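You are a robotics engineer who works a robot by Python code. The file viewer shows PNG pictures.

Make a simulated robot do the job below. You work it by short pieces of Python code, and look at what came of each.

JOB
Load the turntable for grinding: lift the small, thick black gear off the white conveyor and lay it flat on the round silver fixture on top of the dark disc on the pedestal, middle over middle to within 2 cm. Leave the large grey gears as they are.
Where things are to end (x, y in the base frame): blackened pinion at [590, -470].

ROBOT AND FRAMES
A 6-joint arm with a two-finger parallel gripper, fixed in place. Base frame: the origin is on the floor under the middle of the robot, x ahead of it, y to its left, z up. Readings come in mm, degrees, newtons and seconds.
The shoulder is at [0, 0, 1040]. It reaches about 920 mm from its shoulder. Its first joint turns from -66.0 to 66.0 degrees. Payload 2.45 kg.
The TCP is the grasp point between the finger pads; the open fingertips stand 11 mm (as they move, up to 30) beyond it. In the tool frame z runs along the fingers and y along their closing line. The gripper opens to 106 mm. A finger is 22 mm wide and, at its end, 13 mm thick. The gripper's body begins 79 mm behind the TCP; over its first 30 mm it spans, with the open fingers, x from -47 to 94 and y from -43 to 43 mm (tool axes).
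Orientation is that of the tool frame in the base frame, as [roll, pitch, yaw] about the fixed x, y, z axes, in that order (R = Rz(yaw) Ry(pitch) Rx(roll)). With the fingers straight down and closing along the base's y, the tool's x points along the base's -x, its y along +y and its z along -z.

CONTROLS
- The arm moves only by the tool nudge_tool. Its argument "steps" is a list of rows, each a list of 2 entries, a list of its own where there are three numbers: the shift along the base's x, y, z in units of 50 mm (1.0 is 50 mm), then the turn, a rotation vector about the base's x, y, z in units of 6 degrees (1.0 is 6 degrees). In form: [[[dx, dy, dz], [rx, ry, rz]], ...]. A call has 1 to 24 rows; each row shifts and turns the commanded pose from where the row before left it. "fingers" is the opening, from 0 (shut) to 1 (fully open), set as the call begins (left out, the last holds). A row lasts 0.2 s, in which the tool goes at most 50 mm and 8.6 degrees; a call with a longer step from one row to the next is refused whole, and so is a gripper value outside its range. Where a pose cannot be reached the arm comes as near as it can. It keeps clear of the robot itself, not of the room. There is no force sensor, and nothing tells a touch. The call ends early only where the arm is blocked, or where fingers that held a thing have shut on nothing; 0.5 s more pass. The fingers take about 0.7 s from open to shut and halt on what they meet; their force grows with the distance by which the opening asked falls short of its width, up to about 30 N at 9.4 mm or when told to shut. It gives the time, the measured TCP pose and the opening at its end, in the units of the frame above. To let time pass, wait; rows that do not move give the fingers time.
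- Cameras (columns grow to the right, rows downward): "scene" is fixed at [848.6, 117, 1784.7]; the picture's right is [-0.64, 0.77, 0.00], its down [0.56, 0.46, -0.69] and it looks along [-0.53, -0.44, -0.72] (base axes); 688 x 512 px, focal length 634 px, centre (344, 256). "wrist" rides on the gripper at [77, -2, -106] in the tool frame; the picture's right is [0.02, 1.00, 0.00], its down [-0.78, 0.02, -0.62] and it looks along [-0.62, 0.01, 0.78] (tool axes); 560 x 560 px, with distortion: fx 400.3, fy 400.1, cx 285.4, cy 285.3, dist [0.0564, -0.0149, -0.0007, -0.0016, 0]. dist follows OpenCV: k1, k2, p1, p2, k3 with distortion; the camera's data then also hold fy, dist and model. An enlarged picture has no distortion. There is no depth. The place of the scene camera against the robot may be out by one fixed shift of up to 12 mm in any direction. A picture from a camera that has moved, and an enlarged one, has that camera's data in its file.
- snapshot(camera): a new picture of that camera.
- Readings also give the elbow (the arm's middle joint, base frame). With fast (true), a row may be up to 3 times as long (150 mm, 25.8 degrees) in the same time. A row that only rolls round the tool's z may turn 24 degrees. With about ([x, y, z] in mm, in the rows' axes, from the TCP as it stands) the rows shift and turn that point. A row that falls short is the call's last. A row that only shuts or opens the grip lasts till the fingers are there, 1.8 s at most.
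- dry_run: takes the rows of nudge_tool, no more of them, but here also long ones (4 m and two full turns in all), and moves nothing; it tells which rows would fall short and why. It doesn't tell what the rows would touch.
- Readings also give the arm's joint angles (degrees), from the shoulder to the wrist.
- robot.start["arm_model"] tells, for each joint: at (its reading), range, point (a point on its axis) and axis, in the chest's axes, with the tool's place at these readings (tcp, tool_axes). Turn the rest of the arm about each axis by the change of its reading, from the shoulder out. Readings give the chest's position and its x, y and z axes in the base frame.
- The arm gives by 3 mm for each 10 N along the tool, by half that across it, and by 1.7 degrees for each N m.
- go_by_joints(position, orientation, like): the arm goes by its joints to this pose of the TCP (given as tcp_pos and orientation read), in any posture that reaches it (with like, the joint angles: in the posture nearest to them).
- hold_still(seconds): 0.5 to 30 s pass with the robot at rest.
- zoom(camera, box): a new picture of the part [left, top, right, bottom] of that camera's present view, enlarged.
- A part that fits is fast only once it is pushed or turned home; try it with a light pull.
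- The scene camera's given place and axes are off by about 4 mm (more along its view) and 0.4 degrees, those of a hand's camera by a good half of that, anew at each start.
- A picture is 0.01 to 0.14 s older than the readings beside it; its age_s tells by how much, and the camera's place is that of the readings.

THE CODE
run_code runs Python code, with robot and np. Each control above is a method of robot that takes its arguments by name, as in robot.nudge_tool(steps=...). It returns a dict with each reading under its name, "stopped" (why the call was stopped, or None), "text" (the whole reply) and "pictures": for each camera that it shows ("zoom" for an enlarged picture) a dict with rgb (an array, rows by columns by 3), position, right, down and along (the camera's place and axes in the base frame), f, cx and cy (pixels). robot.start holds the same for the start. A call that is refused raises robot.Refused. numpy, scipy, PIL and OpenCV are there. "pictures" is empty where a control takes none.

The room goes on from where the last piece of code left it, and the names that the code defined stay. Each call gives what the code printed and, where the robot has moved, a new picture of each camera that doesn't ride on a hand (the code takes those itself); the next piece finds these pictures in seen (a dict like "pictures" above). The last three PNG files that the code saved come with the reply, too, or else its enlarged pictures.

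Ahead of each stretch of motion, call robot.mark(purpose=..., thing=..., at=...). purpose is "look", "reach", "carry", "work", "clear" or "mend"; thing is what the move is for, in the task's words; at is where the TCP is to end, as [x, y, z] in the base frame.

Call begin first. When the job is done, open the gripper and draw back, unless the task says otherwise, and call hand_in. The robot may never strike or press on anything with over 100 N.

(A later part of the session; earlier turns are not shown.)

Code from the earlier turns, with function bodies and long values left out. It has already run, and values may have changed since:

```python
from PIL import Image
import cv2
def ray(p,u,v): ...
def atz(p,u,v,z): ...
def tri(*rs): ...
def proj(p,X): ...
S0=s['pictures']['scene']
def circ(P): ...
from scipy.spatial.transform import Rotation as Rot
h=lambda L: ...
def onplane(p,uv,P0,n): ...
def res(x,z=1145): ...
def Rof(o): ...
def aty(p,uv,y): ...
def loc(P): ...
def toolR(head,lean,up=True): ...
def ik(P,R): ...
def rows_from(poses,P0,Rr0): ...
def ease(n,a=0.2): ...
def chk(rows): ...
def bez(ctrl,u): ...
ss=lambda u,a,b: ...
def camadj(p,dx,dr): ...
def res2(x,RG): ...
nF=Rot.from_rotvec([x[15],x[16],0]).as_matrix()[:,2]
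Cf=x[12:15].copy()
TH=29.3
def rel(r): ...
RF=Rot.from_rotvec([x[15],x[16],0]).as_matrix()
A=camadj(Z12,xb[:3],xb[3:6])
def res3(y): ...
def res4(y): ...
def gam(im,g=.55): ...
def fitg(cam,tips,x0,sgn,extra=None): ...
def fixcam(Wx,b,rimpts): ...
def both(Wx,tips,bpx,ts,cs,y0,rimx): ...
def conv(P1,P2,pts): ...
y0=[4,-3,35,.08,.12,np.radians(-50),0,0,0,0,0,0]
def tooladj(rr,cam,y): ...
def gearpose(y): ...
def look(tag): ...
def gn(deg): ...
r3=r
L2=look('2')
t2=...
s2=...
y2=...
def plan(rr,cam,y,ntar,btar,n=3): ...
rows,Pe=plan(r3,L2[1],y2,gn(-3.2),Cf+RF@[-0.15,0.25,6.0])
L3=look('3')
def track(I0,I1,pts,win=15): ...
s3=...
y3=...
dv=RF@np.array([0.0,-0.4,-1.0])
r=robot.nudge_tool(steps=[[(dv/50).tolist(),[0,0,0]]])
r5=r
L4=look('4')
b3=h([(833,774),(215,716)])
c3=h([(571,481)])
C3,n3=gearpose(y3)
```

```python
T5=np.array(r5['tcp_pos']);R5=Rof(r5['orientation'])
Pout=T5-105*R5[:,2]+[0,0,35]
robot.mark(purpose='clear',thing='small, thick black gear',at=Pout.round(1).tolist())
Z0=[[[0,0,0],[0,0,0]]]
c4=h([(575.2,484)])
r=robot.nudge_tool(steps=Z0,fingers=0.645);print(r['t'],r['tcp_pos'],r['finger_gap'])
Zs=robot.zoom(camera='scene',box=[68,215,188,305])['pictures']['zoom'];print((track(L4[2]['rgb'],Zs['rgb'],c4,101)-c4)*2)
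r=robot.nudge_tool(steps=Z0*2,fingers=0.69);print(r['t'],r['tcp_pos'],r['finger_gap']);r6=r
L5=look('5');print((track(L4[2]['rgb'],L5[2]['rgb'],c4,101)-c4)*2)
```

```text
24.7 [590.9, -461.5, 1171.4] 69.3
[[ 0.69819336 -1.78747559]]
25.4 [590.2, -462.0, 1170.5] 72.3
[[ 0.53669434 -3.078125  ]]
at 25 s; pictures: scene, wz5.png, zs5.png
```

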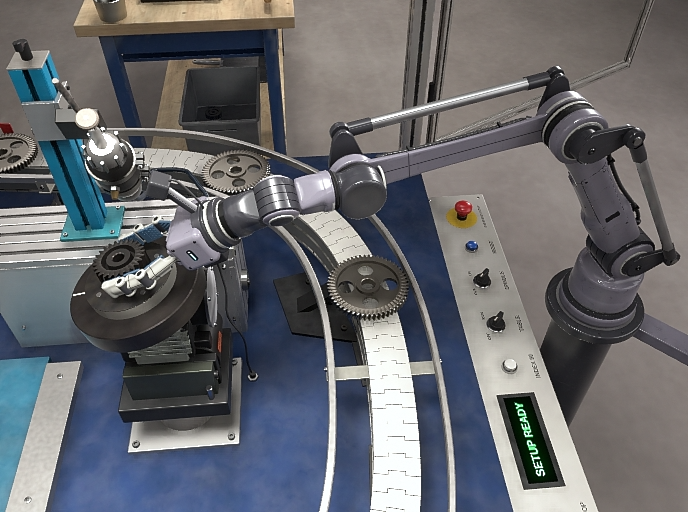

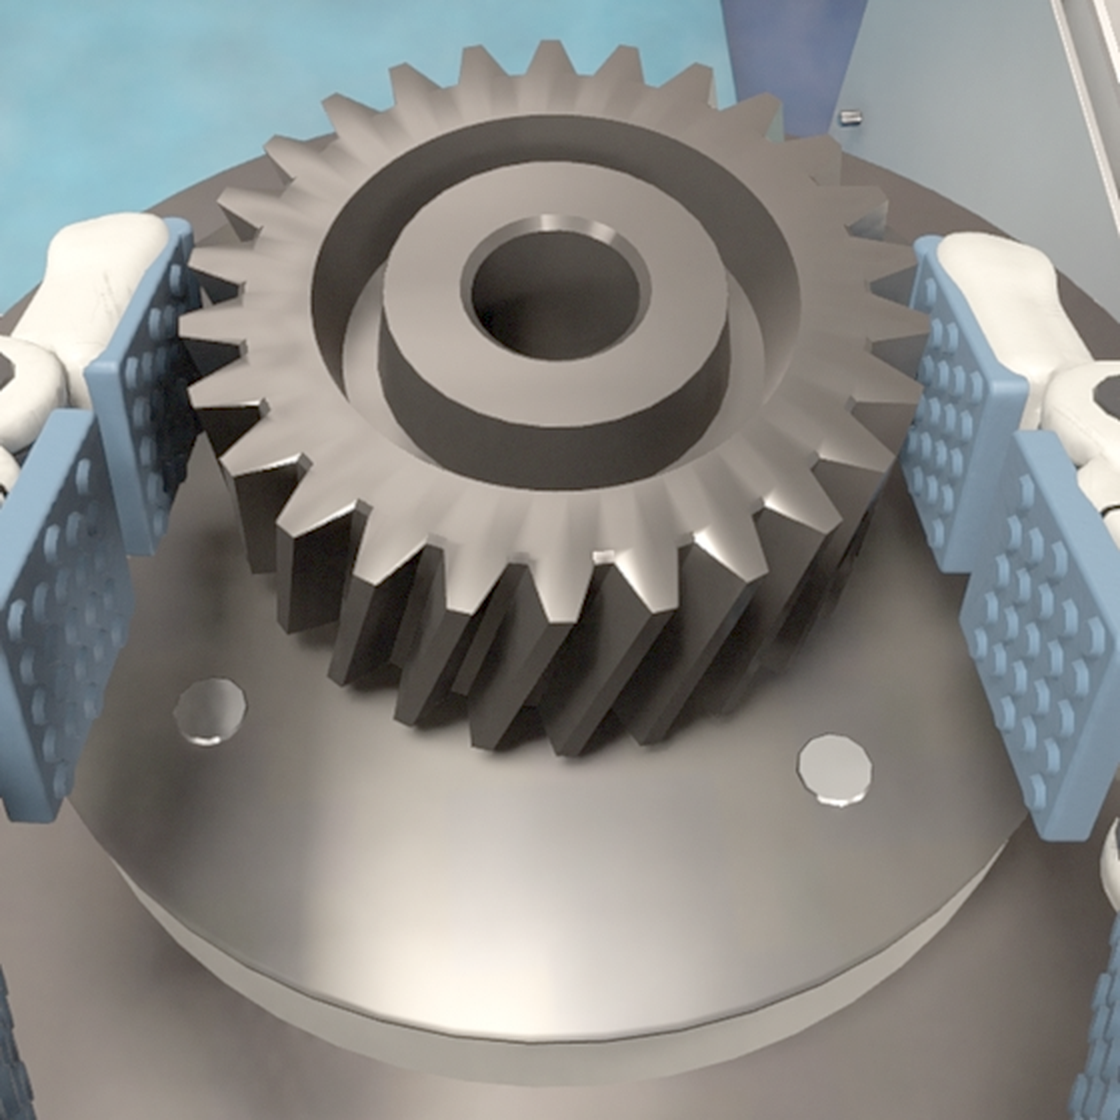

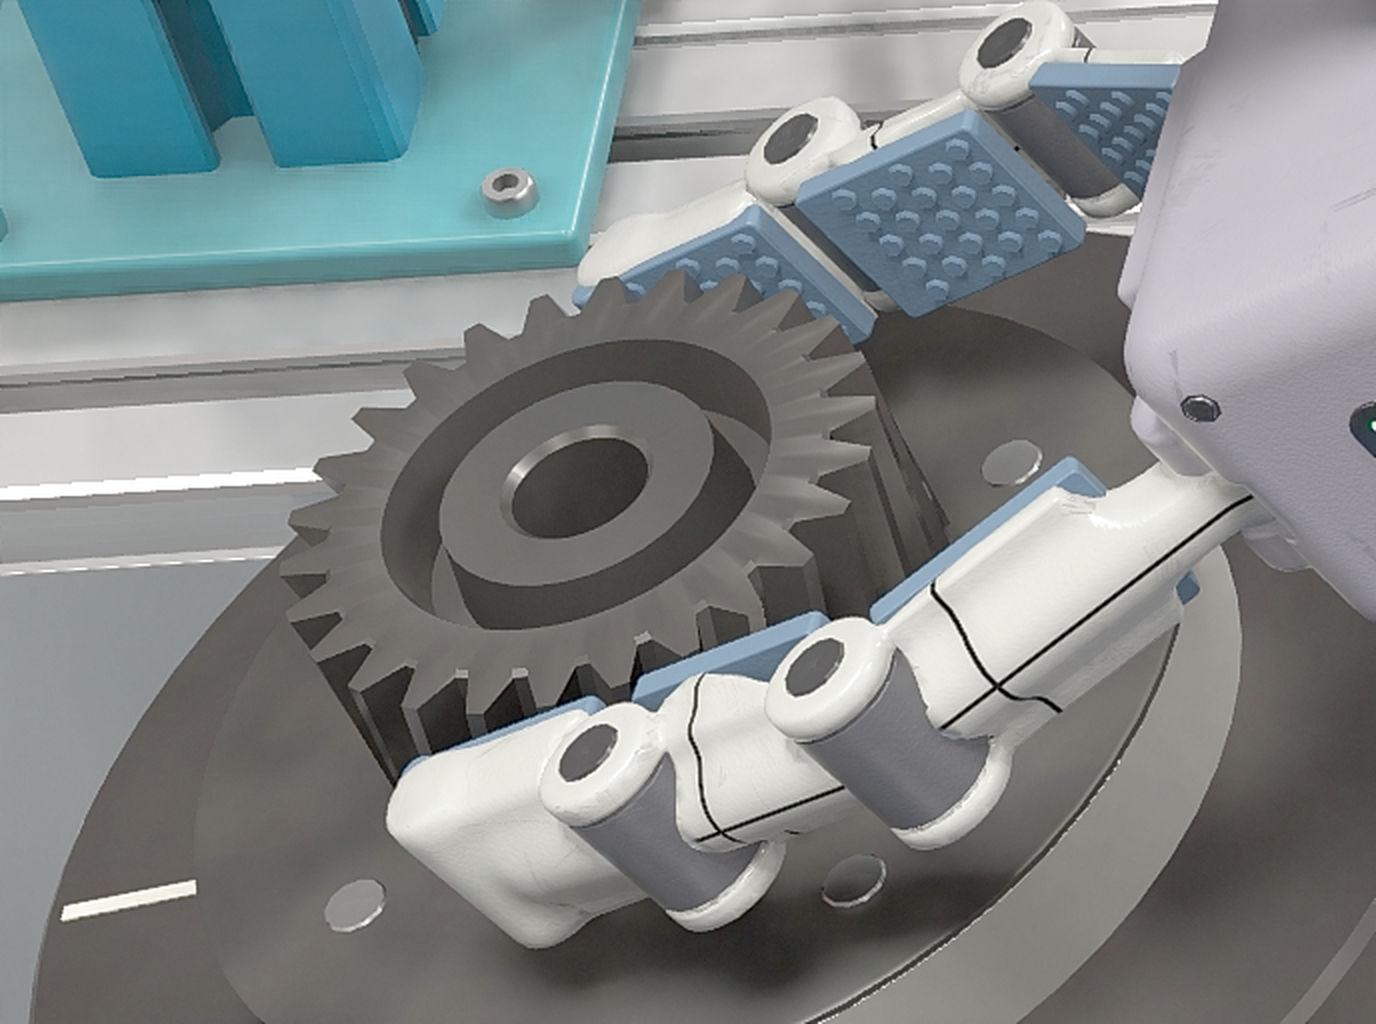

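```python
r=robot.nudge_tool(steps=Z0,fingers=1.0);print(r['t'],r['tcp_pos'],r['finger_gap']);r7=r
L6=look('6');c5=h([(575.7,481)])
mv=(track(L5[2]['rgb'],L6[2]['rgb'],c5,101)-c5)*2;print(mv)
if np.abs(mv).max()<4:
    T7=np.array(r['tcp_pos'])
    rows=rows_from([(T7+(Pout-T7)*u,R5) for u in ease(8,.35)],T7,R5)
    d=robot.dry_run(steps=rows)['text'];print(d);assert 'every row' in d
    r=robot.nudge_tool(steps=rows);print(r['text']);r8=r
    Z17=robot.zoom(camera='scene',box=[68,215,188,305])['pictures']['zoom'];Image.fromarray(gam(Z17['rgb'])).resize((1376,1024),Image.LANCZOS).save('z17.png')
    print((track(L5[2]['rgb'],Z17['rgb'],c5,101)-c5)*2)
```

```text
26.2 [590.3, -461.9, 1170.5] 105.5
[[-0.00541992  0.00869751]]
every row is in reach
t: 28.1
tcp_pos: [532.3, -390.5, 1255.9]
orientation: [-180.0, -62.8, -50.0]
finger_gap: 105.5
joint angles: [30.4, 14.7, 0.0, 86.6, -33.0, 33.2, -142.2]
elbow: [67.3, -40.5, 1344.9]
joints allow a turn about the tool's z of: [310.0, -30.0]
chest position: [0.8, 0.9, 1040.0]
chest axes: [[1.0, 0.0, 0.0], [0.0, 1.0, 0.0], [0.0, 0.0, 1.0]]
[[-0.03197021  0.02859497]]
at 28 s; pictures: scene, wz6.png, zs6.png, z17.png
```

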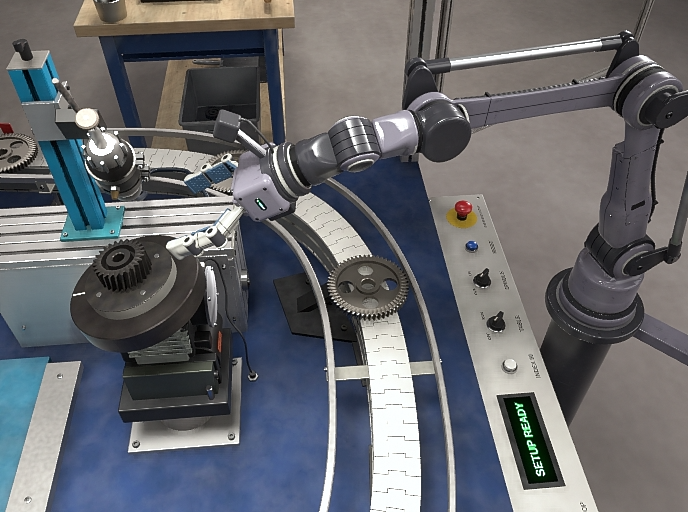

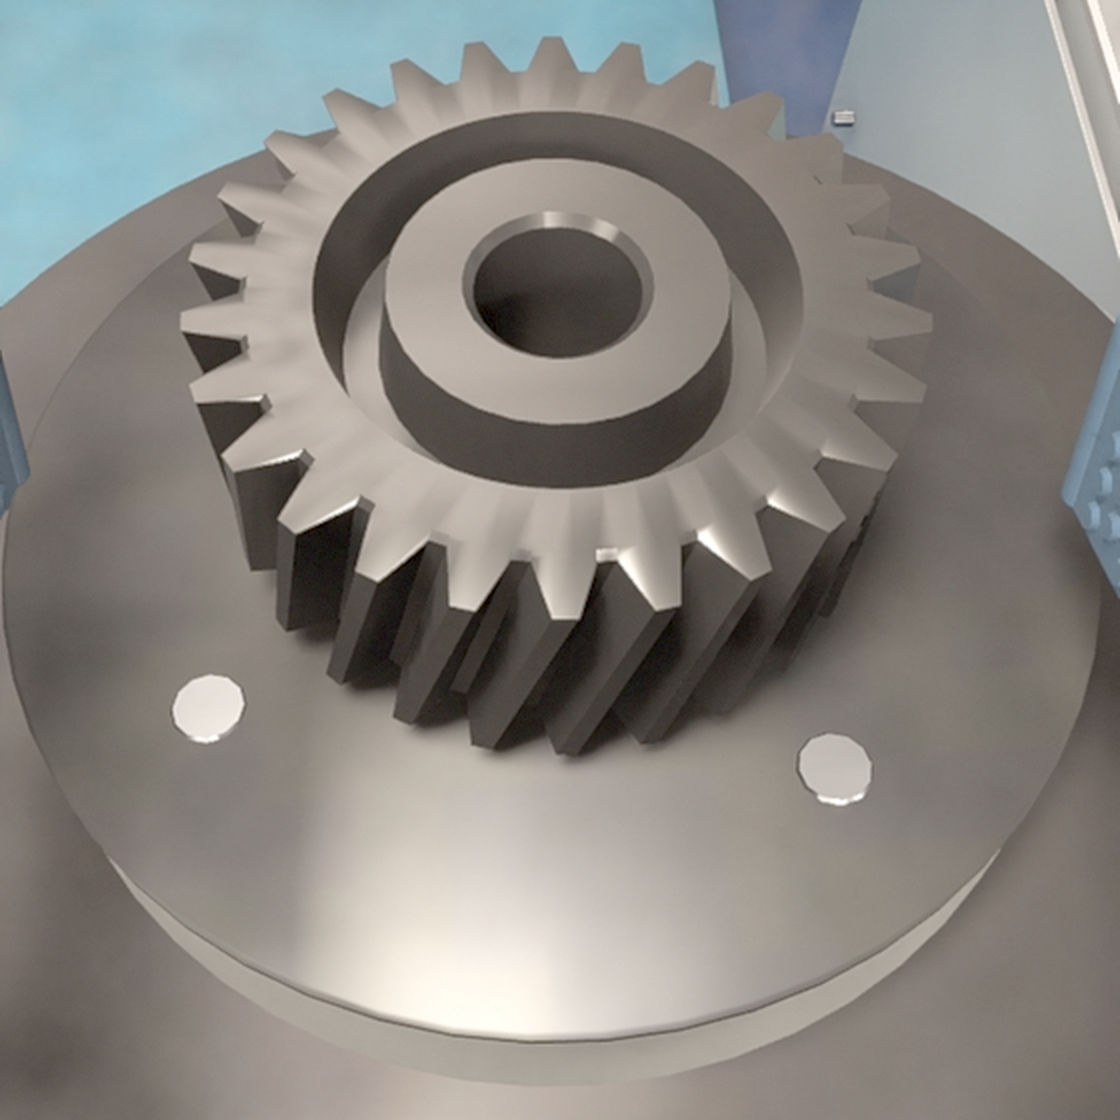

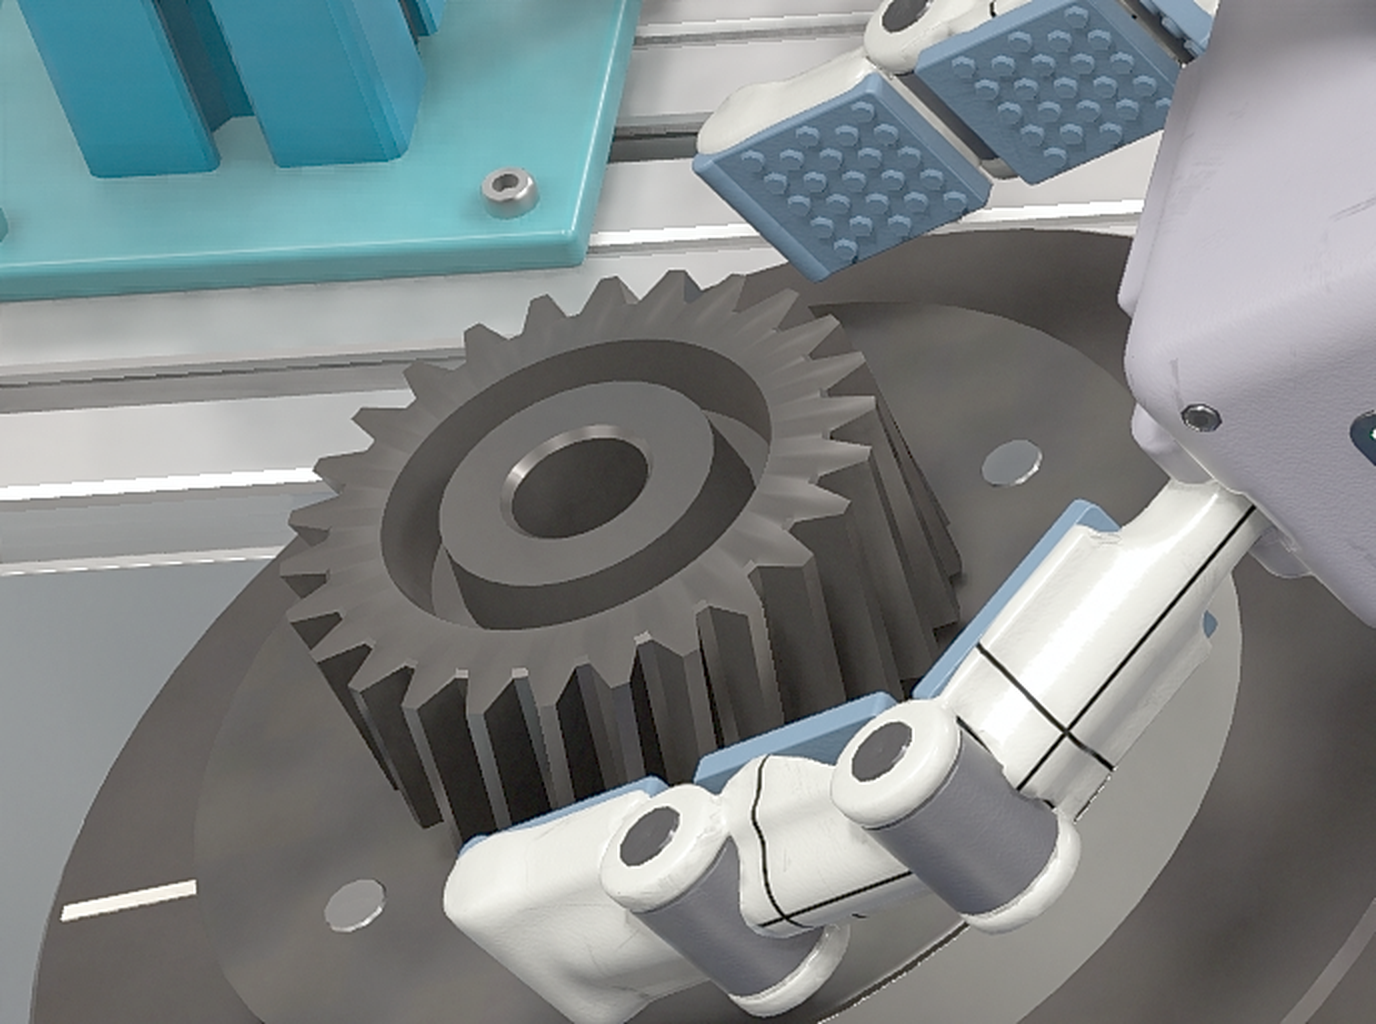

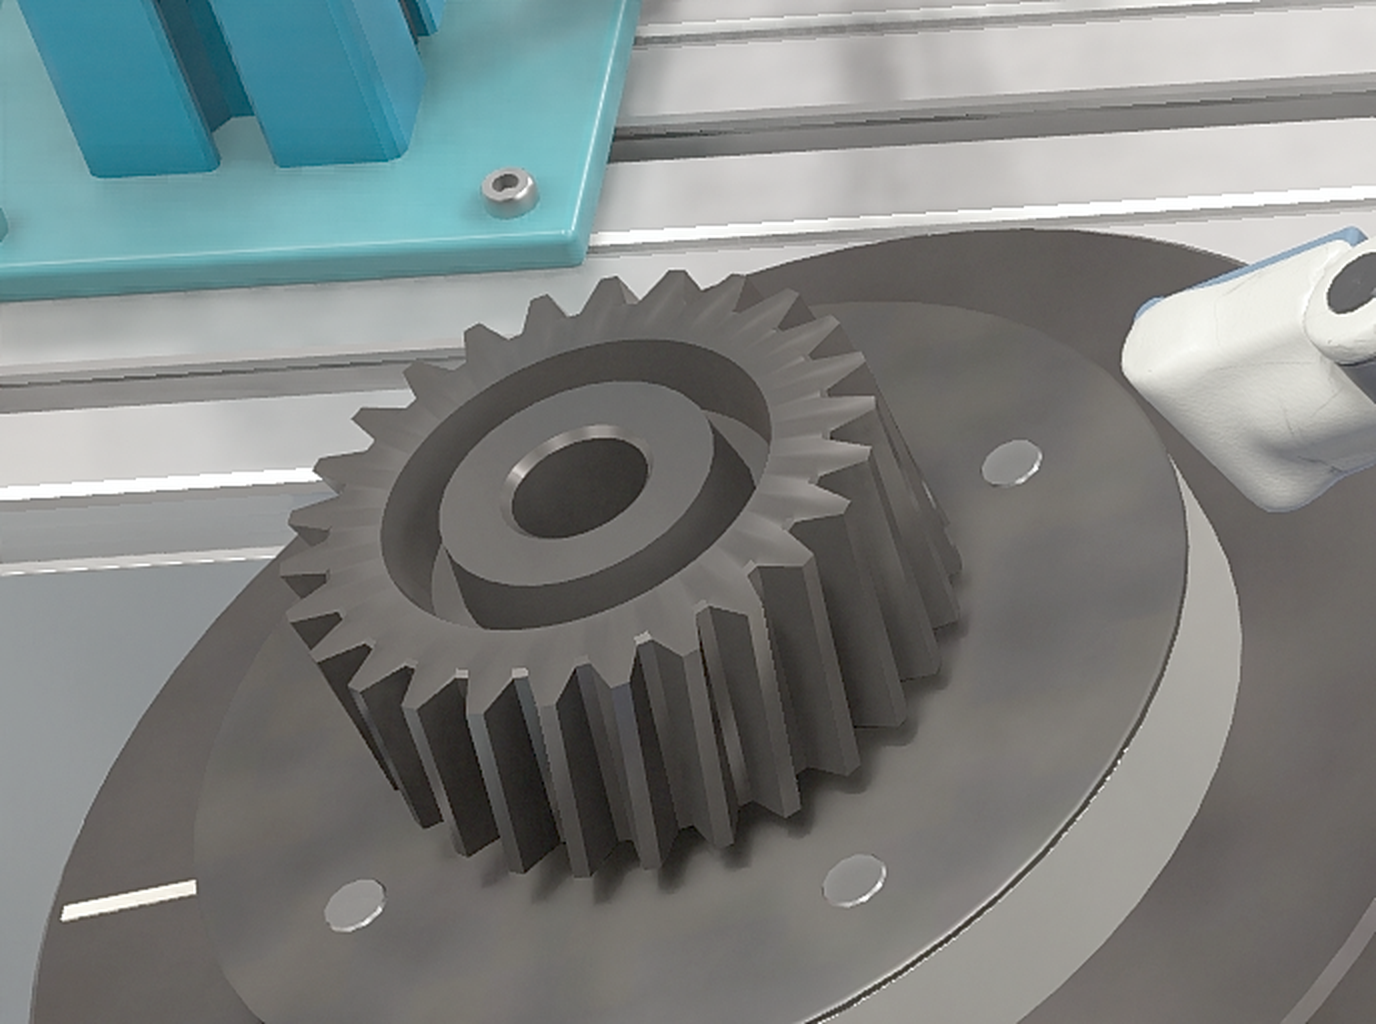

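```python
robot.hold_still(seconds=3)
Z18=robot.zoom(camera='scene',box=[68,215,188,305])['pictures']['zoom'];print((track(Z17['rgb'],Z18['rgb'],c5,101)-c5)*2)
t6=h([(553,37),(630,43),(706,61),(775,93),(836,138),(886,192),(918,254),(932,323),(923,393),(891,463),(836,526),(760,577),(668,608),(565,619),(462,609),(366,579),(286,529),(227,465),(191,393),(181,322),(191,253),(221,191),(268,137),(330,93),(400,61),(476,43)])
s6=h([(738,274),(676,271),(609,279),(540,297),(471,327),(409,368),(356,415),(315,467),(290,520),(281,571),(289,617),(313,657),(353,687),(408,706),(473,712),(791,291),(833,319),(862,358),(875,402),(869,452),(846,506)])
y6=both(L6[1],t6,h([(835,767),(208,707)]),s6,c5[0],y0,h([(108,850),(300,990),(550,1039),(800,990),(1000,848),(3,580)]))
C6,n6=gearpose(y6);print('middle',C6-TH/2*n6,'from level',np.degrees(np.arccos(n6[2])))
Sx=robot.snapshot(camera='scene')['pictures']['scene']
Image.fromarray(np.hstack([S0['rgb'],Sx['rgb']])).save('cmp.png')
```

```text
[[-0.00853271  0.01296997]]
top [-2.    1.47 35.51] bottom [-0.54  0.56  6.26] lowest 4.22 tilt 3.36 toward 148.0 cam [ 1.6 -2.4 -0.2] [0.39 0.4  0.01] rms 0.81
middle [ 599.09710211 -473.30351204 1159.93586448] from level 7.6393218374940455
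at 31 s; pictures: scene, cmp.png
```

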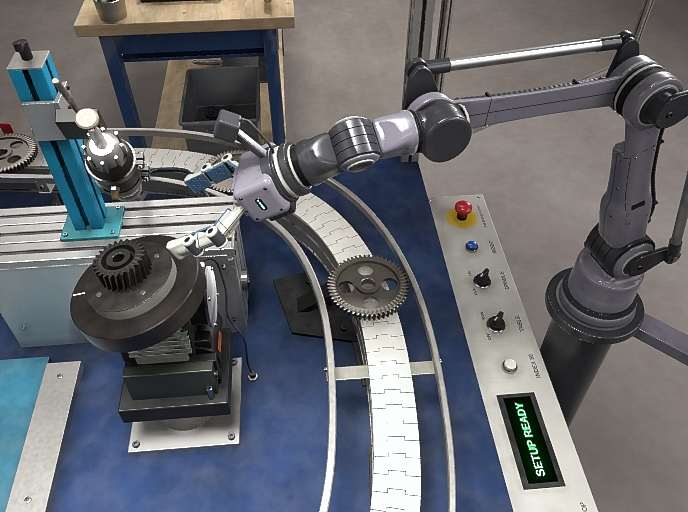

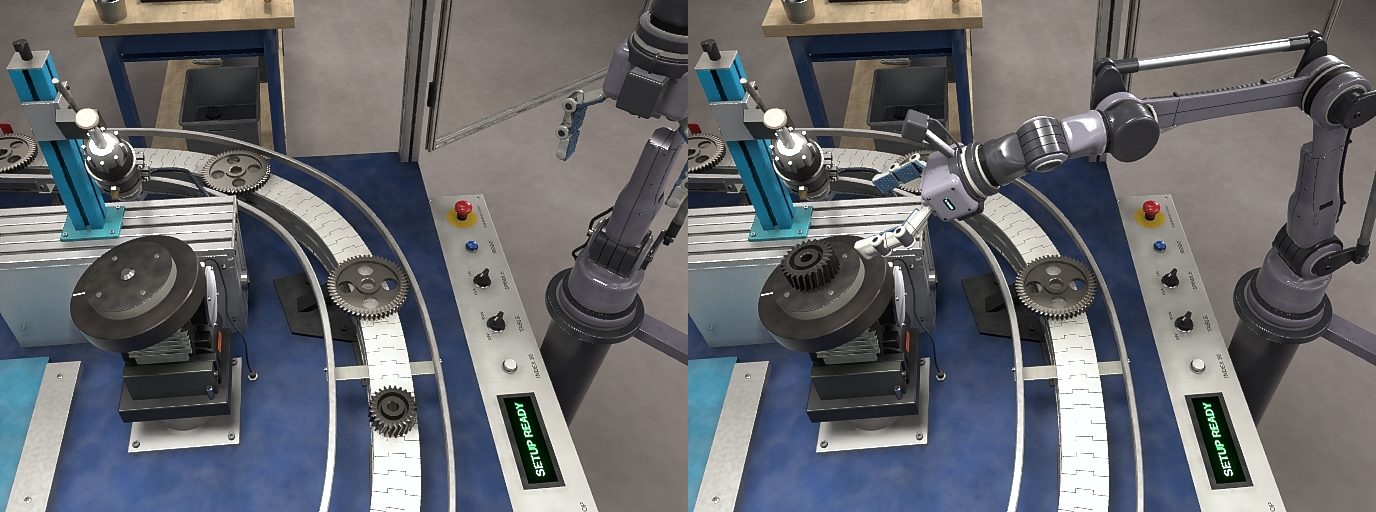

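Request:
hand_in()

```text
Handed in.
```

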